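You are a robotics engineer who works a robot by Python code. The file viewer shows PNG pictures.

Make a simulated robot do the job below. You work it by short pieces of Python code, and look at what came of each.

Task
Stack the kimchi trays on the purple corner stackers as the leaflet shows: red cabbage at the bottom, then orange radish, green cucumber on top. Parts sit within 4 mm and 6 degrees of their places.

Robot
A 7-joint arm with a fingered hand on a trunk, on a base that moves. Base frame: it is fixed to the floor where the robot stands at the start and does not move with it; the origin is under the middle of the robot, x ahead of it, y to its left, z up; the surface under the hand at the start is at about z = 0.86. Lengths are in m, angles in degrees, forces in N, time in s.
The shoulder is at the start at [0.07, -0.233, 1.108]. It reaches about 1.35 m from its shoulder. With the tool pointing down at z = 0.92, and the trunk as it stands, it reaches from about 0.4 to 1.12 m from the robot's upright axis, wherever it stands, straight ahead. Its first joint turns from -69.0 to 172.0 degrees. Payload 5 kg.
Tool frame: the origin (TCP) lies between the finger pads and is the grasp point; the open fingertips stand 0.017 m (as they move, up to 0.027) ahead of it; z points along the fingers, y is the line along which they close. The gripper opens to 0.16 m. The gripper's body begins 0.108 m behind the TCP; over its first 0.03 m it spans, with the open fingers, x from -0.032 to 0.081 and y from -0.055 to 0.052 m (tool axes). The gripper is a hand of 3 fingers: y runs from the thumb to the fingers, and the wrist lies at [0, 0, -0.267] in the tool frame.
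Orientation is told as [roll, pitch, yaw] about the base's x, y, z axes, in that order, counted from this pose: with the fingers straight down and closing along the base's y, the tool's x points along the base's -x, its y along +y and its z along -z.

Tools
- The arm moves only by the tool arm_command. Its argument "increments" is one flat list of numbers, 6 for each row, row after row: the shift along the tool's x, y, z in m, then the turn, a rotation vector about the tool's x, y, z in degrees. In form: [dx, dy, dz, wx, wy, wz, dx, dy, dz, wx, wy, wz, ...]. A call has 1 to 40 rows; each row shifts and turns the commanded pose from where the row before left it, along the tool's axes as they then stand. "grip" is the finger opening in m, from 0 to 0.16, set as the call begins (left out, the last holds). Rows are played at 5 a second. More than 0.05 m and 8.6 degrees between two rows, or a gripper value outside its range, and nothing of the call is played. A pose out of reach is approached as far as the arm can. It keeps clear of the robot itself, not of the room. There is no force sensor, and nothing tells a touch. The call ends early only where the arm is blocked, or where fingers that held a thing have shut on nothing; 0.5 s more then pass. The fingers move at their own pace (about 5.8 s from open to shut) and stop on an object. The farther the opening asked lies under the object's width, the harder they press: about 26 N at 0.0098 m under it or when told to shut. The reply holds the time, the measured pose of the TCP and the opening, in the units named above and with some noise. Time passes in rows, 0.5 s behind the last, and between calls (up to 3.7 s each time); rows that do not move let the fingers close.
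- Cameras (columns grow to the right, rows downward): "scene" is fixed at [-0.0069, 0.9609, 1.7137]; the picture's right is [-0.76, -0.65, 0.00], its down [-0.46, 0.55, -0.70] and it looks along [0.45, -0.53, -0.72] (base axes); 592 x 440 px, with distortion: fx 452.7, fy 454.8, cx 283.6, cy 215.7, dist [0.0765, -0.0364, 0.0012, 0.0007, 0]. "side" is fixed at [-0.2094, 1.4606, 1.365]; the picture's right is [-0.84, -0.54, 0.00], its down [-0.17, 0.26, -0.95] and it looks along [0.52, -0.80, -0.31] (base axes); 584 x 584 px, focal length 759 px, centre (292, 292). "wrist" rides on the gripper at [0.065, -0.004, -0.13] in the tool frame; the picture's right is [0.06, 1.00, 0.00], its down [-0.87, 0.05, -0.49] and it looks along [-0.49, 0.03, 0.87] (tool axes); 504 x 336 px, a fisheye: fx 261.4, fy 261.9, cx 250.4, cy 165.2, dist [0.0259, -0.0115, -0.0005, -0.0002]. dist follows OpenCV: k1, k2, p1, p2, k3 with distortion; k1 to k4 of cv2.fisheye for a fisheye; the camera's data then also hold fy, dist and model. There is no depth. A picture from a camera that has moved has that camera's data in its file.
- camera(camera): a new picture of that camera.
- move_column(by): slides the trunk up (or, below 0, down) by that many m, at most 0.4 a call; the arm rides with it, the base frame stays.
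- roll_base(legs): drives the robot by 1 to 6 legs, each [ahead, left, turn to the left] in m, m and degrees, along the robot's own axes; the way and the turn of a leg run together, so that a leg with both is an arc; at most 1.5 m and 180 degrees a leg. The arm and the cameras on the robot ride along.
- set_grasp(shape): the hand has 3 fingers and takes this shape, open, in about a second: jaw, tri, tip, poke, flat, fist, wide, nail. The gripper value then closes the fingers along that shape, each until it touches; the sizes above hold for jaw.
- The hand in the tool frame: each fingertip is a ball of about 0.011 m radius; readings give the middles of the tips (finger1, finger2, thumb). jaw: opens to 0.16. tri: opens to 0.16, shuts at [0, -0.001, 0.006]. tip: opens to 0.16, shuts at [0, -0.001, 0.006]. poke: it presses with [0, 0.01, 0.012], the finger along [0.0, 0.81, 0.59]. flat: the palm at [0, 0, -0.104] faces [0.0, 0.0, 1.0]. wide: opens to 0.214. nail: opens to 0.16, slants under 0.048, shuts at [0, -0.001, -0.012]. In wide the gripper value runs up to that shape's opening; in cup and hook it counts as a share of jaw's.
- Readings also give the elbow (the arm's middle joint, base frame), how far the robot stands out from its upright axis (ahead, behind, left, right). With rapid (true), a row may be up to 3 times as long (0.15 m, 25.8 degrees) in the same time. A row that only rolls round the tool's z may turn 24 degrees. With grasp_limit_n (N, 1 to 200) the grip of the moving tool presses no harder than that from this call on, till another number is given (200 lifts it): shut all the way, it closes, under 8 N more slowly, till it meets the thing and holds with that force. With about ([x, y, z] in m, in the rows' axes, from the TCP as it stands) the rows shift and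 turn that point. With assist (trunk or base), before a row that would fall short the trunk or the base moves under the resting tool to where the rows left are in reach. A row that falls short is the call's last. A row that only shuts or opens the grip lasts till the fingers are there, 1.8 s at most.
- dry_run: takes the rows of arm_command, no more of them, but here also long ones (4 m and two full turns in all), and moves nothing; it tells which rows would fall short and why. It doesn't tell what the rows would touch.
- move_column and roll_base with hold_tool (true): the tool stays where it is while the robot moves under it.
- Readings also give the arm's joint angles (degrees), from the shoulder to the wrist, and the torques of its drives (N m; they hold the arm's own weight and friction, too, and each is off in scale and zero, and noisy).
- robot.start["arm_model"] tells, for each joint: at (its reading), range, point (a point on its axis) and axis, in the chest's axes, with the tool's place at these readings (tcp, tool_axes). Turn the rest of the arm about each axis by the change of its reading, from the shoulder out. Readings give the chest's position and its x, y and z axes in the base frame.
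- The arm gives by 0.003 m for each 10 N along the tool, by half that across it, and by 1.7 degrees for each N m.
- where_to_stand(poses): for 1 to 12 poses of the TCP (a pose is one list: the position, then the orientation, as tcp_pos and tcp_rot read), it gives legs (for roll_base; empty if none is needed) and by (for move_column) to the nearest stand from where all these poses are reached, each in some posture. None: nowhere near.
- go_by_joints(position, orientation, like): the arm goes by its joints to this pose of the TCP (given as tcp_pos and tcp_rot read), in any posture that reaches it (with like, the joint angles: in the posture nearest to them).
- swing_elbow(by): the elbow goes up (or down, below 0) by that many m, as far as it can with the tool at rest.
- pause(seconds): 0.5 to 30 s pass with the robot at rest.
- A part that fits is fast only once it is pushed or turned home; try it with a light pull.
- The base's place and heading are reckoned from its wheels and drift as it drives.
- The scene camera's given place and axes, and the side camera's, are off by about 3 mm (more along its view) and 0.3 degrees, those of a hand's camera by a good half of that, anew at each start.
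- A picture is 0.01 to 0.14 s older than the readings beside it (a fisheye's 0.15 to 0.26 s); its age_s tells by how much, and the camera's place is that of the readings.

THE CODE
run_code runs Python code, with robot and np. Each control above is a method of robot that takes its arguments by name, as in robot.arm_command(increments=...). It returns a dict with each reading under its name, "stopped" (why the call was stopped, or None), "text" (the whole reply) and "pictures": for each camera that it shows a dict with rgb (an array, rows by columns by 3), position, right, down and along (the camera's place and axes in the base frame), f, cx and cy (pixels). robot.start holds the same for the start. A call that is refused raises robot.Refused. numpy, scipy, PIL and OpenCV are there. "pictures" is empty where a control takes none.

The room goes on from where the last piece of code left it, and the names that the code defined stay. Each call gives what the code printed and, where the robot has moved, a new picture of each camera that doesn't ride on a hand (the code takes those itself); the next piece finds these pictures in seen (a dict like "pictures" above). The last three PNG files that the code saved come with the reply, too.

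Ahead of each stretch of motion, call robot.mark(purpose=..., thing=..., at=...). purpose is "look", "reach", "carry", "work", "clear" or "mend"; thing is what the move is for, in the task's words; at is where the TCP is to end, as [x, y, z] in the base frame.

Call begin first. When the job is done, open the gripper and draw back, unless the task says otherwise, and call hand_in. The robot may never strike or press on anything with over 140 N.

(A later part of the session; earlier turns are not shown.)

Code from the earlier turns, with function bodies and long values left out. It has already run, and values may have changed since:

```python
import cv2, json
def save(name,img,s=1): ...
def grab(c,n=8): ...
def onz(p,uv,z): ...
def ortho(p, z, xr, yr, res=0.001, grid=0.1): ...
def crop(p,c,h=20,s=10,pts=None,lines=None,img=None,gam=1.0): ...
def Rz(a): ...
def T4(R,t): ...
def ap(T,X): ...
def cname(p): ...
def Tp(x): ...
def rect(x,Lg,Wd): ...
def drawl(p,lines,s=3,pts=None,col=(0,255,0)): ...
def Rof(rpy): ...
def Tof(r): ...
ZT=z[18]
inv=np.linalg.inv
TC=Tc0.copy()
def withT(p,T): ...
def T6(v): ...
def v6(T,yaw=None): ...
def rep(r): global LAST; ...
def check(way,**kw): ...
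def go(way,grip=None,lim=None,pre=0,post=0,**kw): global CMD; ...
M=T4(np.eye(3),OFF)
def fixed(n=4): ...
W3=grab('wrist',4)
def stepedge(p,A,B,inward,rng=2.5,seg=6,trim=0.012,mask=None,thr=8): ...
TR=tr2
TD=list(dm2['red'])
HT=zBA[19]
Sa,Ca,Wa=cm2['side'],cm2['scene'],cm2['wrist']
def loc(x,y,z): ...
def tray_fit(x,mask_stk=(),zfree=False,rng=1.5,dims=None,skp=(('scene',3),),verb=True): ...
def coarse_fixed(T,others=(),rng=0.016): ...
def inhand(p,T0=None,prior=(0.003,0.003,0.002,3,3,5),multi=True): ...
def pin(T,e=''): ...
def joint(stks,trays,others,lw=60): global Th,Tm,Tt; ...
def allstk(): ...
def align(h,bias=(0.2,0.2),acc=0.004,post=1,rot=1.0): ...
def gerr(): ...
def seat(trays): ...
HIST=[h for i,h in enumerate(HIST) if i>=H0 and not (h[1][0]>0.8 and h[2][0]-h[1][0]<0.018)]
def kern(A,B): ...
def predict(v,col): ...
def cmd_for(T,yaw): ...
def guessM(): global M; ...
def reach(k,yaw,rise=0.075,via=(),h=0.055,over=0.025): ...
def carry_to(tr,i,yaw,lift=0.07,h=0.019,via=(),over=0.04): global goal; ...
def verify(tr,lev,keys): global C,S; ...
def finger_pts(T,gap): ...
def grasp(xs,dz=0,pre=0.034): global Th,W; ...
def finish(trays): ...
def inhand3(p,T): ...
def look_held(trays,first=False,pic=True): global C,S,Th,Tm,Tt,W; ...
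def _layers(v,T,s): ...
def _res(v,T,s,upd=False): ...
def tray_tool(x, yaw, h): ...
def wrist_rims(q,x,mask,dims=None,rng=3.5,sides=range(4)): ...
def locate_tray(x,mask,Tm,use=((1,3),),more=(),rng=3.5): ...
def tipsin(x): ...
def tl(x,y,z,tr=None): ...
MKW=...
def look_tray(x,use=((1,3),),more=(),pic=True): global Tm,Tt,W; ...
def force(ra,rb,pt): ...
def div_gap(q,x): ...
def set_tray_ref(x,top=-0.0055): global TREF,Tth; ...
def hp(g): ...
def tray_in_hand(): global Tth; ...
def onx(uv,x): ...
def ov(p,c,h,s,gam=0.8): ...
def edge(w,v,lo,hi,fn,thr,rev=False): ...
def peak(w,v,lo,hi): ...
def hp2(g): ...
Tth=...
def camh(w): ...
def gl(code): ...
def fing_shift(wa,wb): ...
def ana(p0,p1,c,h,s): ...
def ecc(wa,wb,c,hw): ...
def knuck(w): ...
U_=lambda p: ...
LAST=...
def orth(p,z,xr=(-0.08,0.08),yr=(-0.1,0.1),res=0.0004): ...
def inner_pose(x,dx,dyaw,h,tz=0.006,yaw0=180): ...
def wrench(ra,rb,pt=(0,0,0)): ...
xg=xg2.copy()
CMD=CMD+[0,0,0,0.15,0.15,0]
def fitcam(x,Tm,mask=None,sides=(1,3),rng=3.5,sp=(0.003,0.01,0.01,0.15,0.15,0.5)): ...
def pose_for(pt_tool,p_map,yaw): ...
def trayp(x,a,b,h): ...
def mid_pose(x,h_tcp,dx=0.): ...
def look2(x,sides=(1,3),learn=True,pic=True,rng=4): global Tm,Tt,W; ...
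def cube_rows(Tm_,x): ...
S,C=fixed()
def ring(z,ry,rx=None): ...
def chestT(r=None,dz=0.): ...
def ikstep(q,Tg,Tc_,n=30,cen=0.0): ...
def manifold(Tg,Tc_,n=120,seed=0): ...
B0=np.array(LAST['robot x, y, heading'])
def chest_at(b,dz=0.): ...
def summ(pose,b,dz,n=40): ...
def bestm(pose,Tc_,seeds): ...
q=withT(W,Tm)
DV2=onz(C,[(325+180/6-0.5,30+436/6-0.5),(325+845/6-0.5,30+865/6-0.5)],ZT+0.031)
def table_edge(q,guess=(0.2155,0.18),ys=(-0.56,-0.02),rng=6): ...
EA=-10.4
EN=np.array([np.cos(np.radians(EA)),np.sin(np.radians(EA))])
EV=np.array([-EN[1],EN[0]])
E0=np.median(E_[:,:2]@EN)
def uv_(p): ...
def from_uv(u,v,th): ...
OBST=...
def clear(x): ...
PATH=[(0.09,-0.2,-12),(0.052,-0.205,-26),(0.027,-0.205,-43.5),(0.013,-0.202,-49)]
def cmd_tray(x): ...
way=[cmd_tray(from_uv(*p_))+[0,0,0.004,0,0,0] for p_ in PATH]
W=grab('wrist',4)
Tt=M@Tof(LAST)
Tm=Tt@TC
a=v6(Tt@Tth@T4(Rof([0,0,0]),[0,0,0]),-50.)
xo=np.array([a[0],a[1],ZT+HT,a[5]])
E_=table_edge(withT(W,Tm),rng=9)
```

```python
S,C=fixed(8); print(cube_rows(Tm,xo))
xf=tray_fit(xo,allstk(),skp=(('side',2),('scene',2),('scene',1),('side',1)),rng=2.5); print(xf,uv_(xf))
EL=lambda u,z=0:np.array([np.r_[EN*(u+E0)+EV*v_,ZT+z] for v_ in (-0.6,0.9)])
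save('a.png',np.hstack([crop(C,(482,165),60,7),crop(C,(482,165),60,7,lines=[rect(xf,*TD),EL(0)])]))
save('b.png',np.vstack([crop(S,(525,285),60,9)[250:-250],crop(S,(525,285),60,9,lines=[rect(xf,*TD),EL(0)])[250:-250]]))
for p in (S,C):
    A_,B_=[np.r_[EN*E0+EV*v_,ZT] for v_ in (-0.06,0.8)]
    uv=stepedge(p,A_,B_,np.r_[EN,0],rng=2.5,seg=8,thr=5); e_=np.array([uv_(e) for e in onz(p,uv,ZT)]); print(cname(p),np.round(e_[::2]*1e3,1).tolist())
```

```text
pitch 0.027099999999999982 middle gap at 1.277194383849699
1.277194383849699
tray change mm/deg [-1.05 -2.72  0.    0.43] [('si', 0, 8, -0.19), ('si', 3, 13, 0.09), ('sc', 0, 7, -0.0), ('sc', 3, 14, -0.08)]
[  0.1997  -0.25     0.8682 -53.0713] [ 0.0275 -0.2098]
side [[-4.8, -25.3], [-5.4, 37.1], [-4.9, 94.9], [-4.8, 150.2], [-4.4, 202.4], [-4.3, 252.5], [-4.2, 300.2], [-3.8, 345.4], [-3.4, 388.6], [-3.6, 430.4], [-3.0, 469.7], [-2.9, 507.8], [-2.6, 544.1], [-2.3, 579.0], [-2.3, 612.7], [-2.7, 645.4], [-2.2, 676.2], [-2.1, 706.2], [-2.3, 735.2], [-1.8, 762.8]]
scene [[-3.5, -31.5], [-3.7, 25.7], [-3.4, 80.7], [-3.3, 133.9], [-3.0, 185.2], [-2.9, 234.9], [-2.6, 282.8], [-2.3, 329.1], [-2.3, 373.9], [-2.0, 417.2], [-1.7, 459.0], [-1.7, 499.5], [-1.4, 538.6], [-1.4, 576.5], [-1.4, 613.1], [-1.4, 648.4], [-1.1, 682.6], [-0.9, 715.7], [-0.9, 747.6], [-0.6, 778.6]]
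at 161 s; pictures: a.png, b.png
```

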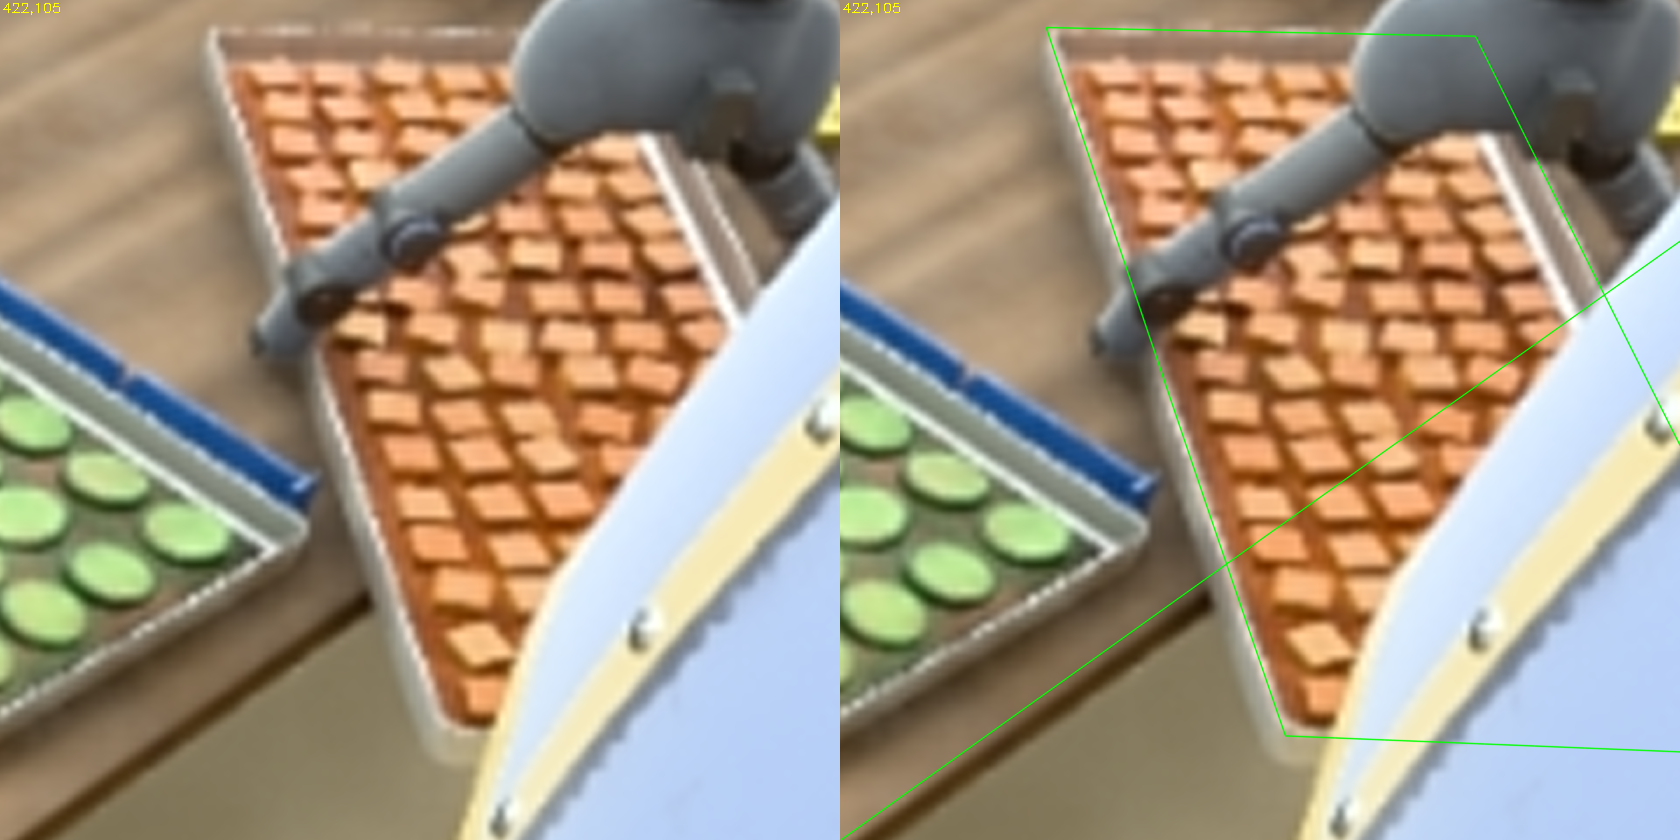

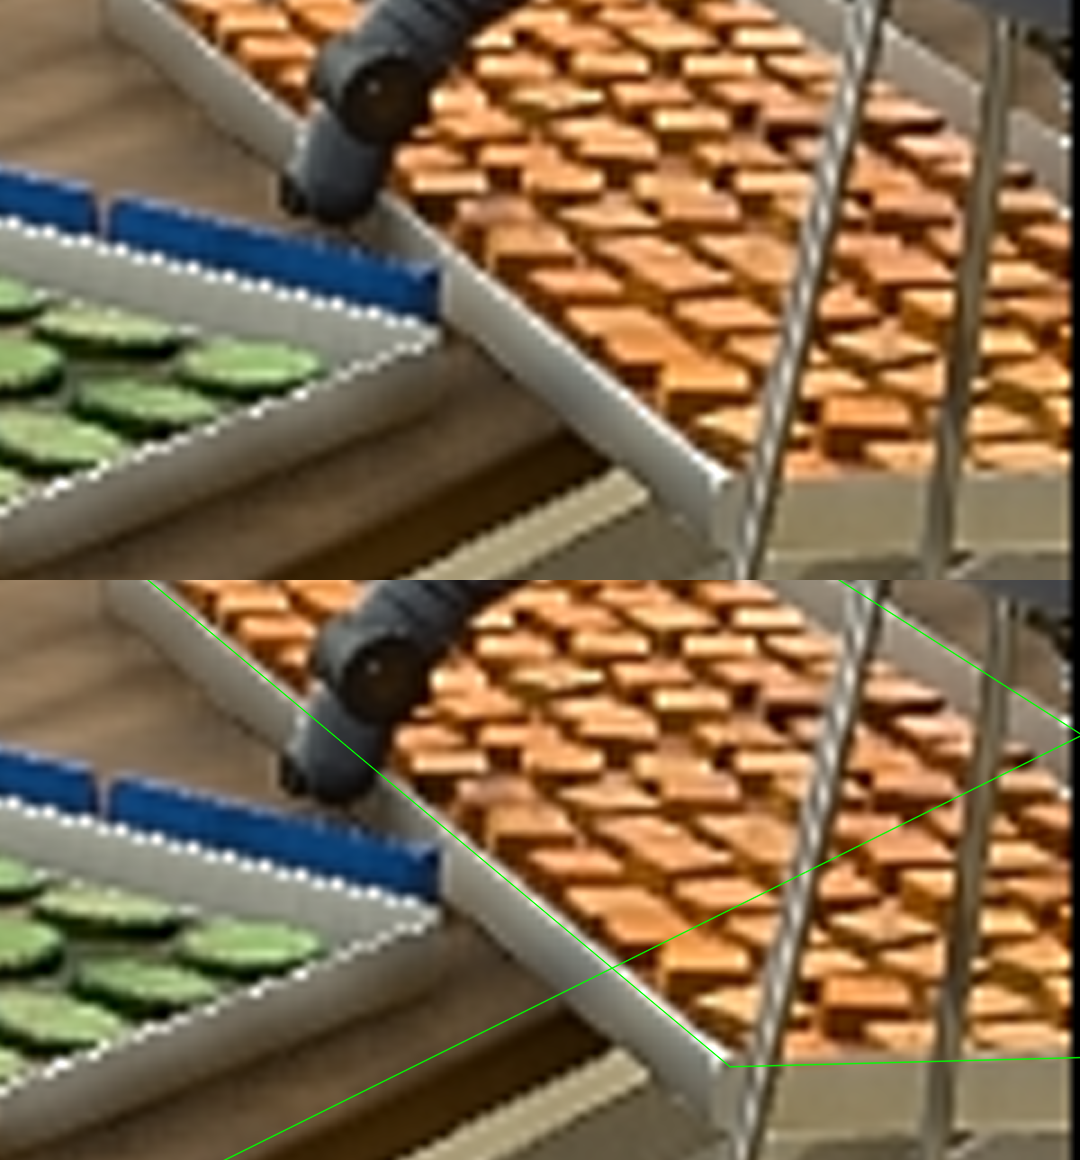

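```python
p0_=EN*(E0-0.0042); EA=-10.63; EN=np.array([np.cos(np.radians(EA)),np.sin(np.radians(EA))]); EV=np.array([-EN[1],EN[0]]); E0=p0_@EN
xo=xf.copy(); X,v=look2(xo,pic=False,rng=6); Tth=inv(Tt)@Tp(xo); print(uv_(xo))
xt=from_uv(0.014,-0.204,-48.5); print(clear(xt))
g=cmd_tray(xt)+[0,0,-0.003,0,0,0]
robot.mark(purpose='work',thing='orange radish tray',at=g[:3].tolist())
r=go([g],vmax=0.008,wmax=2,acc=0.002,post=2)
S,C=fixed(8); xf=tray_fit(xt,allstk(),skp=(('side',2),('scene',2),('scene',1),('side',1)),rng=2.5); print(xf,uv_(xf),xf[3]-EA,clear(xf)); xo=xf.copy()
X,v=look2(xo,rng=5); cube_rows(Tm,xo)
E_=table_edge(withT(W,Tm),guess=(0.213,0.1877),rng=9); print('edge u',np.round([uv_(e)*1e3 for e in E_],1).tolist()[::3])
save('a.png',crop(C,(490,150),70,8,lines=[rect(xf,*TD),EL(0)]))
```

```text
rims [(1, 42), (3, 39)] [-0.39 -3.41 -0.55 -0.03 -0.02  0.28]
map - tcp reading [  3.79 -15.73 -10.42   0.     0.03  -0.25]
tips in tray frame (z over its bottom) mm [[16.5, -102.9, 20.8], [-12.9, -102.4, 20.6], [2.9, 103.7, 21.6]]
tool in tray [ 2.41 -0.74 19.11  0.1   0.03 -0.18]
[ 0.0326 -0.2088]
{'div': 17, 'button': 21, 'cap': 20, 'bottle': 83, 'grn': 20}
9 rows t 162.8 stop None tcp [  0.1811  -0.2286   0.8778   0.      -0.1    120.9   ] err mm/deg [-0.94 -1.77  6.81  0.   -0.1   0.74] gap 0.185
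  q [84.6, 122.1, -124.0, 131.3, -57.4, -22.2, -106.0] tq [-11.07, 3.0, 10.8, 5.69, -0.5, 0.69, 0.08] elbow [-0.1394, -0.3952, 1.464] trunk [-0.85, 0.09]
  tips [[0.0144, 0.1021, -0.0015], [-0.015, 0.1017, -0.0013], [0.0007, -0.1049, -0.0021]]
tray change mm/deg [ 1.07  0.24  0.   -0.13] [('si', 0, 9, -0.13), ('si', 3, 11, 0.1), ('sc', 0, 5, 0.03), ('sc', 3, 14, -0.07)]
[  0.1835  -0.2416   0.8682 -59.256 ] [ 0.015  -0.2036] -48.62596608145595 {'div': 16, 'button': 22, 'cap': 19, 'bottle': 83, 'grn': 19}
rims [(1, 42), (3, 37)] [-0.35 -2.38 -0.18 -0.14 -0.07  0.01]
map - tcp reading [  3.34 -16.55 -10.31   0.01   0.15  -0.35]
tips in tray frame (z over its bottom) mm [[17.6, -103.1, 20.4], [-11.8, -102.6, 20.1], [4.6, 103.9, 20.9]]
tool in tray [ 3.58 -0.99 18.82  0.01  0.05 -0.19]
pitch 0.02729999999999998 middle gap at 3.8526247861821927
edge u []
at 163 s; pictures: scene, side, c.png, a.png
```

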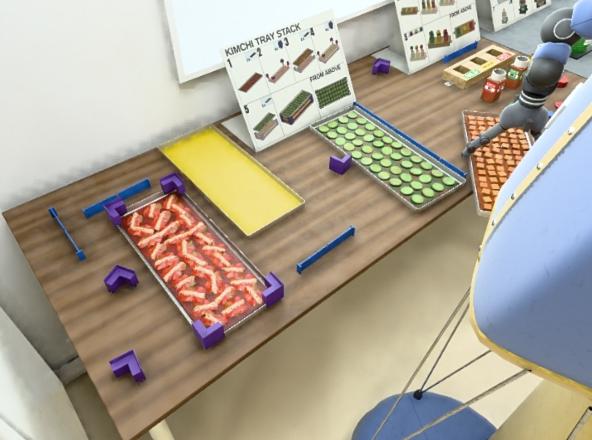

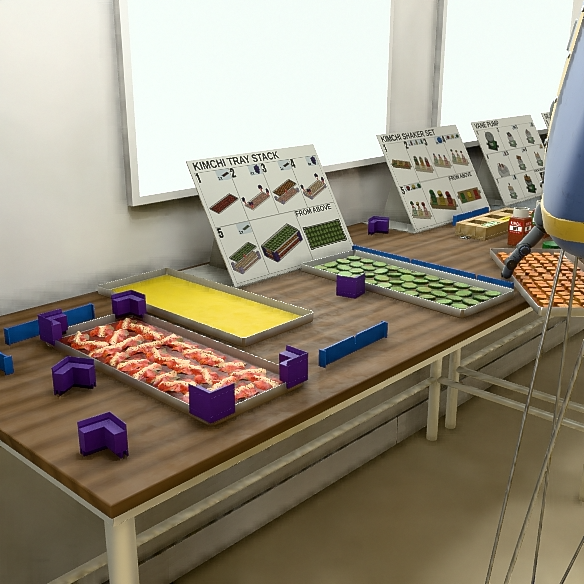

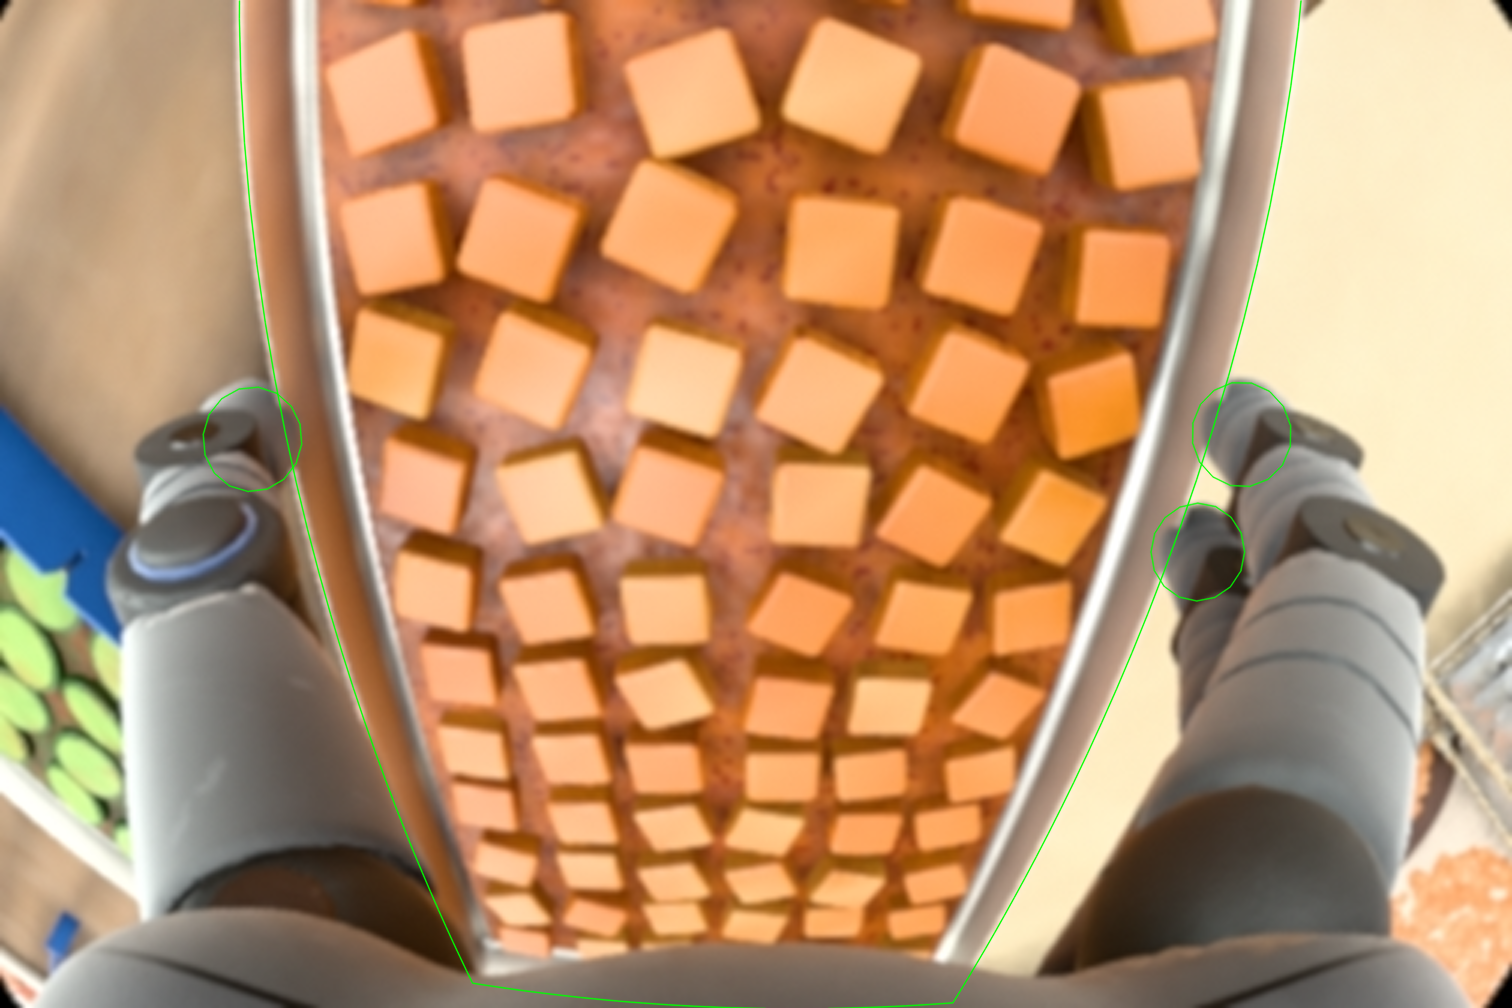

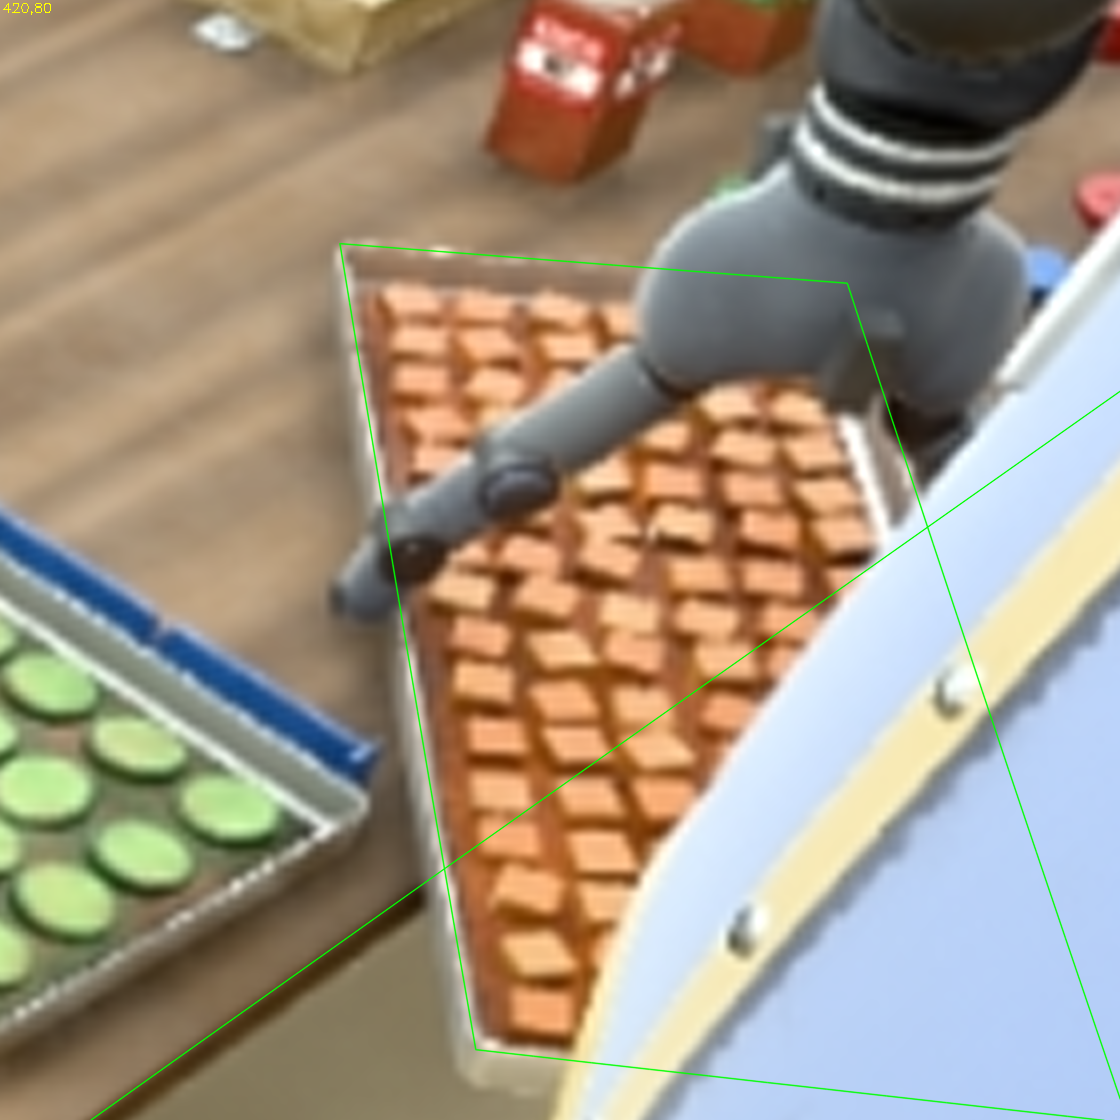

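```python
print('things behind, on the floor',np.round(onz(withT(W,Tm),[(1430/3,670/3),(1511/3,595/3),(1410/3,800/3),(1400/3,900/3)],0),2))
BETA=33.0
hp_=xo[3]+90-BETA; hl_=TR['red'][3]+90-BETA; print('headings',hp_,hl_)
dirv=lambda h:np.array([np.cos(np.radians(h)),np.sin(np.radians(h)),0])
pick=np.r_[np.r_[xo[:2],ZT+0.018]-0.045*dirv(hp_)-[0.003,-0.016,-0.01],-86,0,hp_+90]
place=np.r_[np.r_[TR['red'][:2],ZT+0.018+0.049]-0.045*dirv(hl_)-[0.016,-0.008,-0.009],-86,0,hl_+90]
print(pick,place)
def rotb(p,a):
    p=np.array(p,float); c=np.r_[B0[:2],0]; p[:3]=Rz(a)@(p[:3]-c)+c; p[5]+=a; return p
for bh in (-15,-22,-30):
  for dz in (0,0.06):
    print(bh,dz); print('  pick ',summ(pick,[B0[0],B0[1],bh],dz,60)); print('  place',summ(place,[B0[0],B0[1],bh],dz,60))
    a=B0[2]-bh; D_=np.array([0,0,-dz,0,0,0]); pre=pick-np.r_[0.13*dirv(hp_),0,0,0]
    wy=[CMD+[0,0,0.07,0,0,0],rotb(CMD+[0,0,0.07,0,0,0],a)+D_]+[rotb(p_,a)+D_ for p_ in (pre+[0,0,0.07,0,0,0],pre,pick,pick+[0,0,0.1,0,0,0],place+[0,0,0.05,0,0,0],place)]
    print('  ',check(wy[:5],blend=0)[:250]); print('  ',check(wy,blend=0)[:250])
```

```text
things behind, on the floor [[-1.72 -0.35  0.  ]
 [-1.77 -0.64  0.  ]
 [-2.29 -0.07  0.  ]
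 [-3.1   0.24  0.  ]]
headings -2.255966081455952 46.31433795510911
[  0.1355  -0.2238   0.8767 -86.       0.      87.744 ] [  0.569    0.5561   0.9247 -86.       0.     136.3143]
-15 0
  pick  m14 q[-51, 17, 28, 114, -21, 26, -158] el1.10 j5+44 | m19 q[-42, 70, -40, 111, 65, 17, -130] el1.28 j5+23 | m10 q[154, 106, 118, 111, 74, 13, -128] el1.28 j5+20
  place m8 q[11, 10, -57, 99, -7, -10, -164] el0.92 j5-9 | m33 q[52, 14, -114, 97, 39, -18, -131] el1.11 j5-12 | m28 q[56, 12, -119, 97, 43, -19, -128] el1.14 j5-13
   every row is in reach
   would fall short: row 17 (row 17: joint 5 at its end (1 is at the shoulder); short by 0.021 m and 11.0 degrees; another posture of the arm reaches the last pose; with assist the robot looks for a place from which the rows are in reach)
-15 0.06
  pick  m9 q[-47, 15, 28, 106, -26, 29, -163] el1.12 j5+50 | m21 q[-36, 65, -44, 104, 63, 19, -128] el1.29 j5+25 | m8 q[162, 111, 110, 102, 75, 14, -125] el1.29 j5+19
  place m6 q[11, 9, -57, 93, -6, -3, -166] el0.98 j5+1 | m28 q[34, 16, -93, 92, 23, -6, -144] el1.06 j5-2 | m5 q[64, 0, -142, 88, 60, -26, -115] el1.25 j5-11
   every row is in reach
   every row is in reach
-22 0
  pick  m13 q[-46, 21, 24, 114, -24, 23, -159] el1.07 j5+40 | m29 q[-37, 69, -37, 112, 53, 18, -133] el1.26 j5+25 | m5 q[23, 74, -114, 110, 79, 8, -126] el1.28 j5+15
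  place m7 q[12, 6, -59, 96, -11, -9, -165] el0.92 j5-8 | m31 q[39, 12, -96, 96, 20, -11, -141] el1.03 j5-7 | m27 q[56, 6, -120, 94, 39, -17, -126] el1.13 j5-10
   every row is in reach
   every row is in reach
-22 0.06
  pick  m10 q[-43, 21, 20, 107, -23, 27, -162] el1.11 j5+47 | m32 q[-34, 62, -37, 105, 48, 22, -133] el1.27 j5+30 | m5 q[16, 69, -107, 102, 79, 9, -124] el1.29 j5+15
  place m7 q[14, 6, -63, 90, -7, -3, -165] el0.98 j5+2 | m30 q[36, 10, -97, 89, 22, -5, -142] el1.07 j5-0 | m25 q[53, 5, -122, 87, 41, -13, -125] el1.17 j5-6
   every row is in reach
   every row is in reach
-30 0
  pick  m12 q[-39, 24, 18, 113, -28, 20, -160] el1.04 j5+36 | m32 q[-21, 69, -47, 112, 44, 17, -134] el1.24 j5+25 | m5 q[48, 67, -139, 109, 79, 5, -125] el1.28 j5+12
  place m8 q[15, 2, -66, 93, -12, -8, -164] el0.92 j5-6 | m28 q[41, 5, -101, 92, 19, -9, -139] el1.04 j5-5 | m23 q[56, 0, -121, 91, 35, -15, -125] el1.13 j5-7
   every row is in reach
   every row is in reach
-30 0.06
  pick  m9 q[-36, 24, 14, 106, -27, 24, -163] el1.09 j5+43 | m38 q[-19, 64, -49, 105, 43, 20, -134] el1.25 j5+29 | m8 q[36, 64, -125, 101, 76, 7, -123] el1.29 j5+13
  place m5 q[14, 2, -66, 86, -12, -2, -167] el0.98 j5+4 | m28 q[34, 5, -96, 86, 15, -2, -144] el1.05 j5+3 | m22 q[52, -1, -123, 84, 38, -10, -124] el1.16 j5-3
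   every row is in reach
   every row is in reach
at 163 s; pictures: scene, side
```

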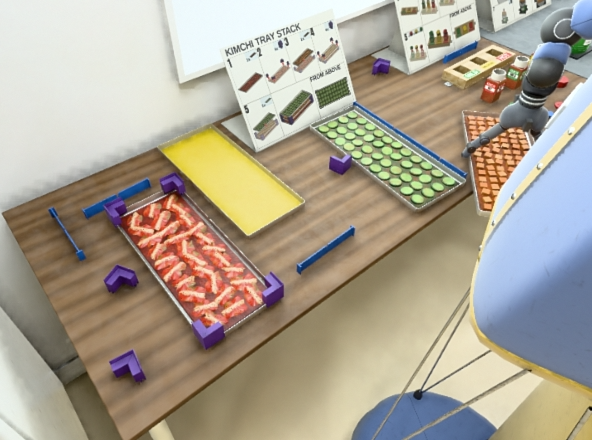

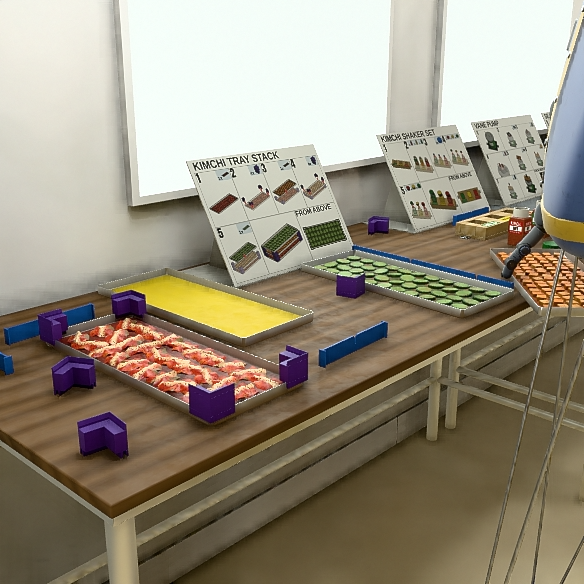

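```python
robot.mark(purpose='clear',thing='orange radish tray',at=(CMD[:3]+[0,0,0.066]).tolist())
r=go([CMD+[0,0,0.003,0,0,0]],acc=0.006)
r=go([CMD+[0,0,0.003,0,0,0]],grip=0.2,acc=0.002,post=1)
W=grab('wrist',3); s=tray_in_hand()
if abs(s[3])<1 and abs(s[4])<1:
    r=robot.move_column(by=0.06); CMD=CMD+[0,0,0.06,0,0,0]; rep(r)
S,C=fixed(8); xf=tray_fit(xo,allstk(),skp=(('side',2),('scene',2)),rng=2); print(xf,uv_(xf)); xo=xf.copy()
X,v=look2(xo,rng=5,learn=False)
E_=table_edge(withT(W,Tm),guess=(0.213,0.1877),rng=9); print('edge u',np.round([uv_(e)*1e3 for e in E_],1).tolist()[::3])
```

```text
2 rows t 163.4 stop None tcp [  0.1808  -0.2285   0.8781   0.      -0.1    120.8   ] err mm/deg [-1.24 -1.67  4.11  0.   -0.1   0.64] gap 0.1849
  q [84.5, 122.1, -123.9, 131.4, -57.4, -22.2, -105.8] tq [-10.81, 4.14, 14.08, 6.85, -0.21, 0.21, -0.01] elbow [-0.1452, -0.3968, 1.4652] trunk [-0.85, 0.09]
  tips [[0.0144, 0.1021, -0.0015], [-0.015, 0.1017, -0.0013], [-0.0001, -0.1035, -0.0023]]
4 rows t 165.8 stop None tcp [  0.181   -0.2267   0.8795   0.      -0.1    120.3   ] err mm/deg [-1.04  0.13  2.51  0.   -0.1   0.14] gap 0.2012
  q [84.3, 122.0, -123.8, 131.4, -57.3, -22.2, -105.3] tq [-10.38, 4.62, 12.09, 5.05, -0.33, 0.15, -0.23] elbow [-0.1431, -0.3947, 1.4664] trunk [-0.85, 0.09]
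  tips [[0.0154, 0.1112, -0.007], [-0.0142, 0.1098, -0.007], [-0.0001, -0.112, -0.0091]]
tray slip in hand mm/deg [ 1.09  1.07 -6.71 -0.05  0.1   0.64] med px 0.18
t 167.1 stop None tcp [  0.1806  -0.2262   0.9376   0.1     -0.1    120.3   ] err mm/deg [-1.44  0.63  0.61  0.1  -0.1   0.14] gap 0.2012
  q [84.9, 122.1, -124.1, 131.3, -57.7, -22.3, -105.4] tq [-10.41, 3.43, 12.47, 6.63, -0.15, 0.21, -0.26] elbow [-0.1419, -0.3923, 1.5202] trunk [-0.91, 0.03]
  tips [[0.0154, 0.1112, -0.007], [-0.0142, 0.1098, -0.007], [-0.0001, -0.112, -0.0091]]
tray change mm/deg [-1.75  2.81  0.   -0.12] [('si', 0, 10, 0.16), ('si', 1, 2, 0.02), ('si', 3, 12, 0.14), ('sc', 0, 6, -0.04), ('sc', 1, 3, 0.19), ('sc', 3, 16, -0.12)]
[  0.1817  -0.2388   0.8682 -59.3808] [ 0.0128 -0.2011]
rims [(1, 49), (3, 47)] [-0.18 -1.17  1.19 -0.31 -0.09  0.24]
tips in tray frame (z over its bottom) mm [[19.0, -111.2, 87.6], [-10.6, -109.6, 87.5], [5.2, 112.1, 89.0]]
tool in tray [ 4.44  0.09 80.22  0.18  0.22 -0.43]
edge u [[2.5, -12.8]]
at 167 s; pictures: scene, side, c.png
```

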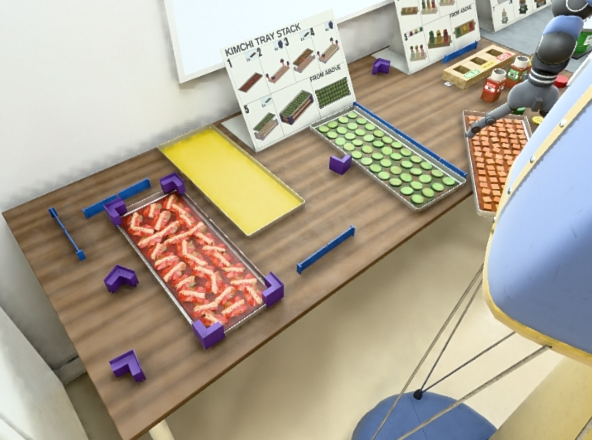

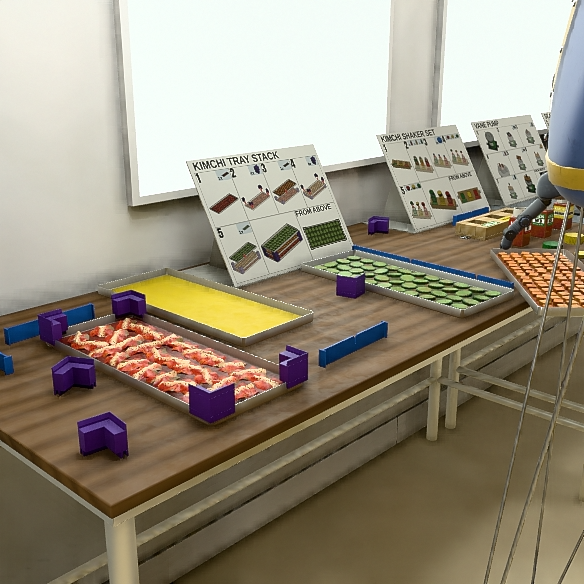

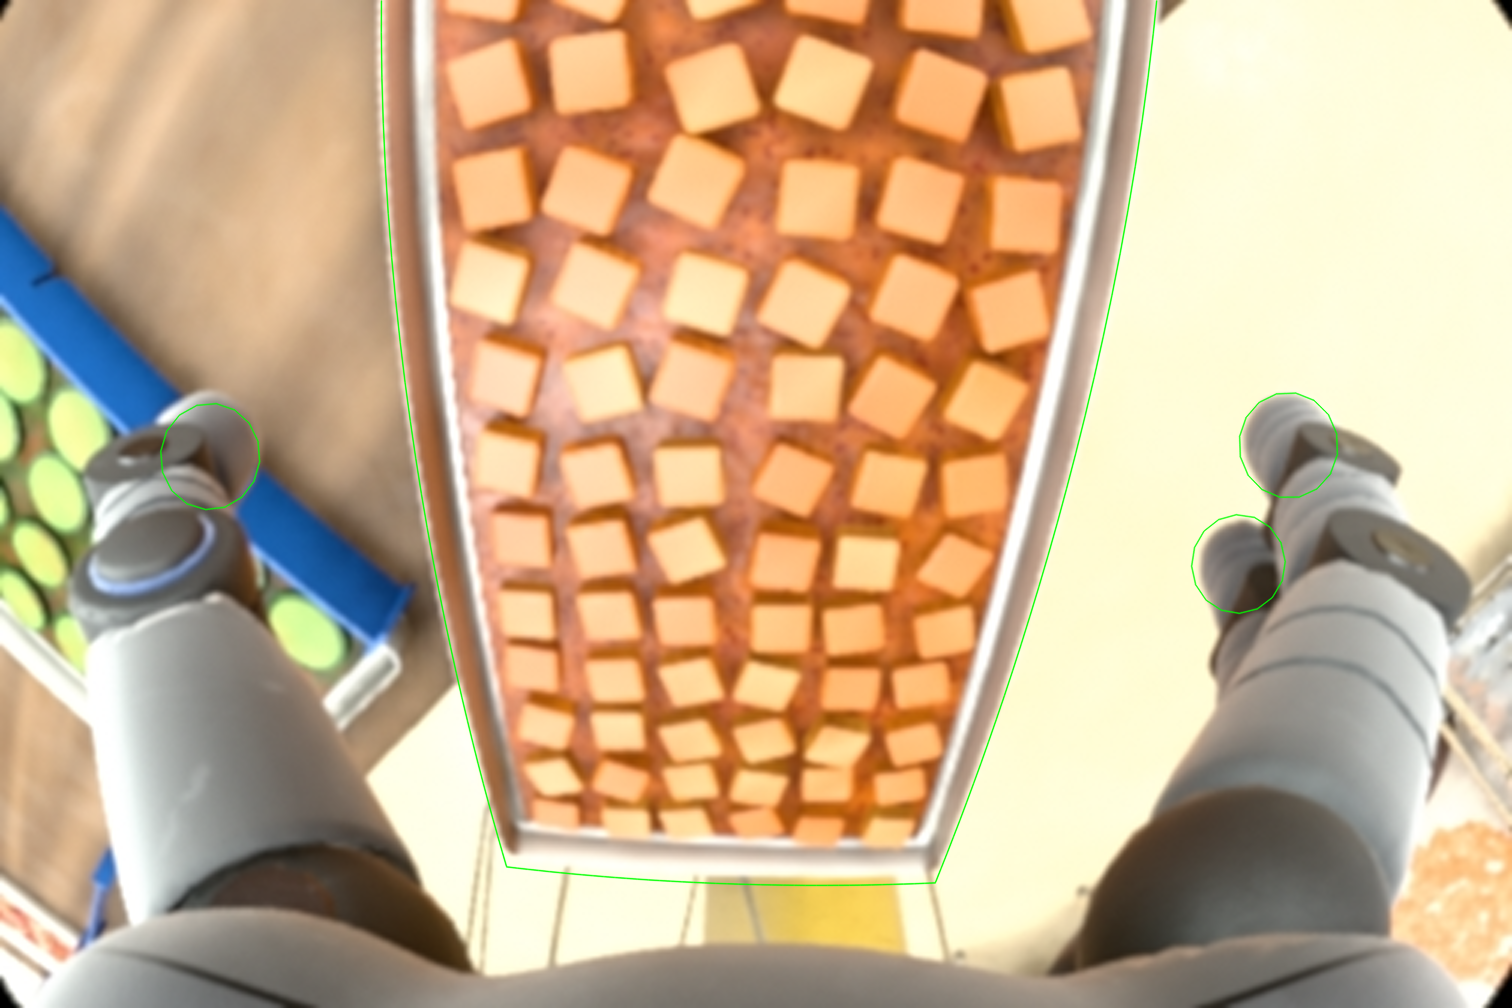

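```python
HIST_A=list(HIST)
robot.mark(purpose='reach',thing='orange radish tray',at=pick[:3].tolist())
def base_move(legs,**kw):
    global CMD
    b0=np.array(LAST['robot x, y, heading']); r=robot.roll_base(legs=legs,**kw); b1=np.array(r['robot x, y, heading'])
    if not kw.get('hold_tool'):
        CMD=CMD.copy(); CMD[:3]=Rz(b1[2]-b0[2])@(CMD[:3]-np.r_[b0[:2],0])+np.r_[b1[:2],0]; CMD[5]+=b1[2]-b0[2]
    print(b0,b1); rep(r); return r
r=base_move([[0,0,-43]])
r=robot.set_grasp(shape='flat'); rep(r)
W=grab('wrist',3); Wflat=W; save('a.png',W['rgb'],3)
```

```text
[-0.1069  0.3578 13.1   ] [ -0.1111   0.3591 -31.9   ]
t 169.3 stop None tcp [-0.3136 -0.2609  0.9397 -0.2    -0.1    75.5   ] err mm/deg [ 6.58 -2.29  2.71 -0.2  -0.1   0.34] gap 0.2012
  q [85.0, 122.3, -124.1, 131.4, -57.6, -22.3, -105.5] tq [-9.49, 2.67, 12.68, 6.01, 0.06, 0.18, -0.17] elbow [-0.6654, -0.151, 1.521] trunk [-0.909, 0.031]
  tips [[0.0154, 0.1112, -0.007], [-0.0142, 0.1098, -0.007], [-0.0001, -0.112, -0.0091]]
t 170.2 stop None tcp [-0.3148 -0.2617  0.9386 -0.1    -0.1    75.5   ] err mm/deg [ 5.38 -3.09  1.61 -0.1  -0.1   0.34] gap 0.0
  q [84.9, 122.2, -124.1, 131.4, -57.7, -22.3, -105.3] tq [-11.23, 3.19, 12.31, 5.71, -0.24, -0.04, -0.28] elbow [-0.664, -0.1509, 1.5208] trunk [-0.909, 0.031]
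  tips [[0.0151, 0.0284, 0.0182], [-0.0156, 0.0301, 0.0199], [0.0, 0.0238, 0.0029]]
at 170 s; pictures: scene, side, a.png
```

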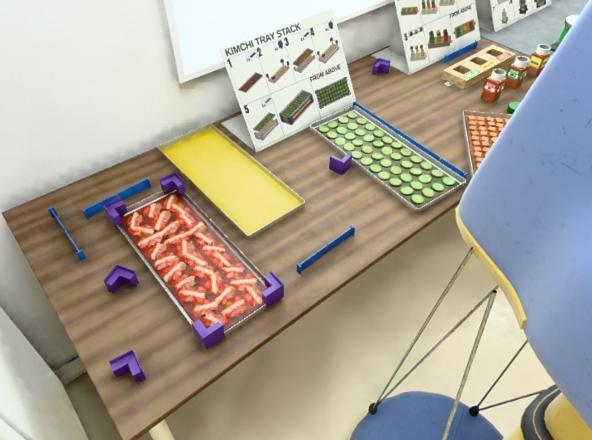

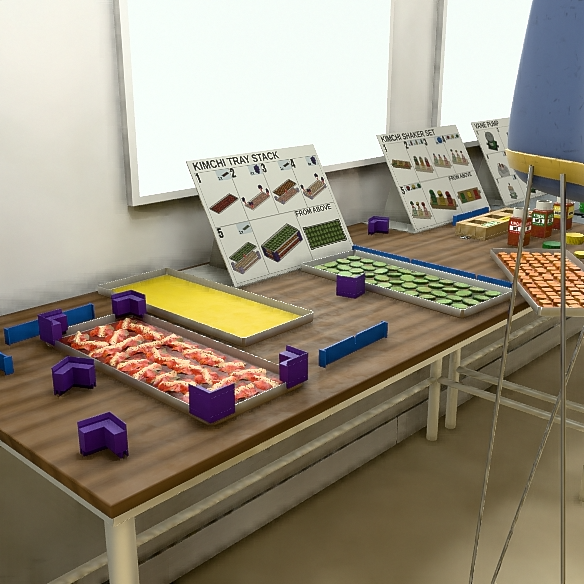

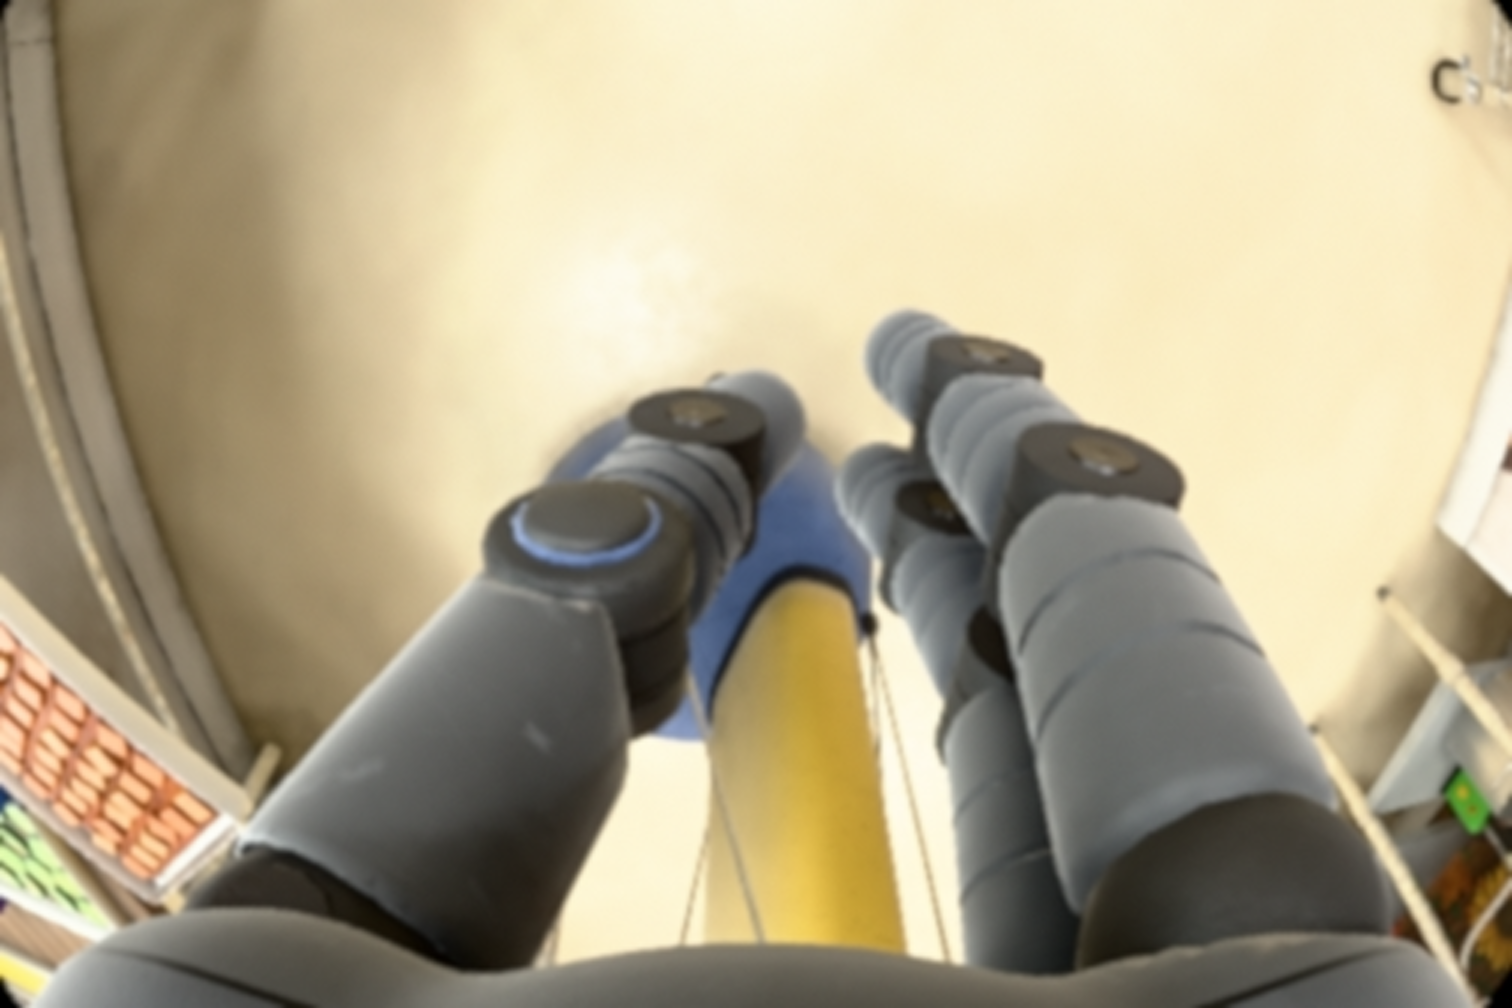

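```python
CMD=CMD+[0.006,-0.0045,0.001,0,0,0.2]
THETA=10.; BETA=32.
OFFH=np.array([0.003,-0.016,-0.010,0,0,-0.3])      # map - command, first guess
def under_pose(x,c,back=0.,up=0.,theta=None,beta=None):
    h=x[3]+90-(BETA if beta is None else beta); R=Rof([-90-(THETA if theta is None else theta),0,h+90])
    ft=np.array([0,0.020,0.006]); p=np.r_[x[:2],ZT-0.0095+up]-(c+back)*dirv(h); return T4(R,p-R@ft)
Tg=under_pose(xo,0.028); print('finger tips u', [uv_(p_) for p_ in ap(Tg,np.array([[.015,.02,.006],[-.015,.02,.006],[-.015,.04,.006],[.015,.04,.006]]))])
pre=v6(under_pose(xo,0.028,0.15,0.075),90.)-OFFH; print(pre,CMD)
r=robot.set_grasp(shape='jaw')
# swing about the wrist
def about_wrist(a,b,n=6):
    wa=ap(T6(a),[[0,0,-0.267]])[0]; wb=ap(T6(b),[[0,0,-0.267]])[0]; out=[]
    for t in np.linspace(0,1,n+1)[1:]:
        o=a[3:]+(b[3:]-a[3:])*t; out.append(np.r_[wa+(wb-wa)*t+Rof(o)@[0,0,0.267],o])
    return out
wy=about_wrist(CMD,pre); print(np.round(wy,3)); print(check(wy))
r=go(wy,grip=0.06,post=2)
W=grab('wrist',3); M=T4(Rz(OFFH[5]),np.array(LAST['tcp_pos'])+OFFH[:3]-Rz(OFFH[5])@LAST['tcp_pos']); Tt=M@Tof(LAST); Tm=Tt@TC
def rot_save(name,img): save(name,np.ascontiguousarray(np.rot90(img,-1)))
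def tray_lines(T): 
    l=rect(np.zeros(4),*TD); return [ap(T,l),ap(T,l-[0,0,HT])]
rot_save('a.png',drawl(withT(W,Tm),[rect(xo,*TD),rect(xg,*TD),EL(0)],3))
```

```text
finger tips u [array([-0.0125, -0.2204]), array([-0.0173, -0.1908]), array([-0.0138, -0.1903]), array([-0.009 , -0.2199])]
[  -0.0086   -0.2182    0.9428 -100.        0.       88.9192] [-0.3142 -0.2631  0.938   0.      0.     75.3626]
[[  -0.232   -0.271    0.898  -16.667    0.      77.622]
 [  -0.156   -0.272    0.879  -33.333    0.      79.881]
 [  -0.09    -0.266    0.879  -50.       0.      82.141]
 [  -0.042   -0.254    0.894  -66.667    0.      84.4  ]
 [  -0.014   -0.237    0.917  -83.333    0.      86.66 ]
 [  -0.009   -0.218    0.943 -100.       0.      88.919]]
every row is in reach
19 rows t 183.3 stop None tcp [  -0.0093   -0.2157    0.9463 -100.1      -0.2      88.9   ] err mm/deg [-0.68  2.54  3.47 -0.1  -0.2  -0.02] gap 0.06
  q [-31.1, 67.1, -48.2, 103.3, 65.3, 39.5, -124.6] tq [-1.77, 33.37, 5.54, 9.09, 2.47, 1.07, -0.33] elbow [-0.5306, -0.2511, 1.2984] trunk [-0.909, 0.031]
  tips [[0.015, 0.0398, 0.0064], [-0.0144, 0.0405, 0.0062], [-0.0005, -0.0408, 0.0049]]
at 183 s; pictures: scene, side, a.png
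```

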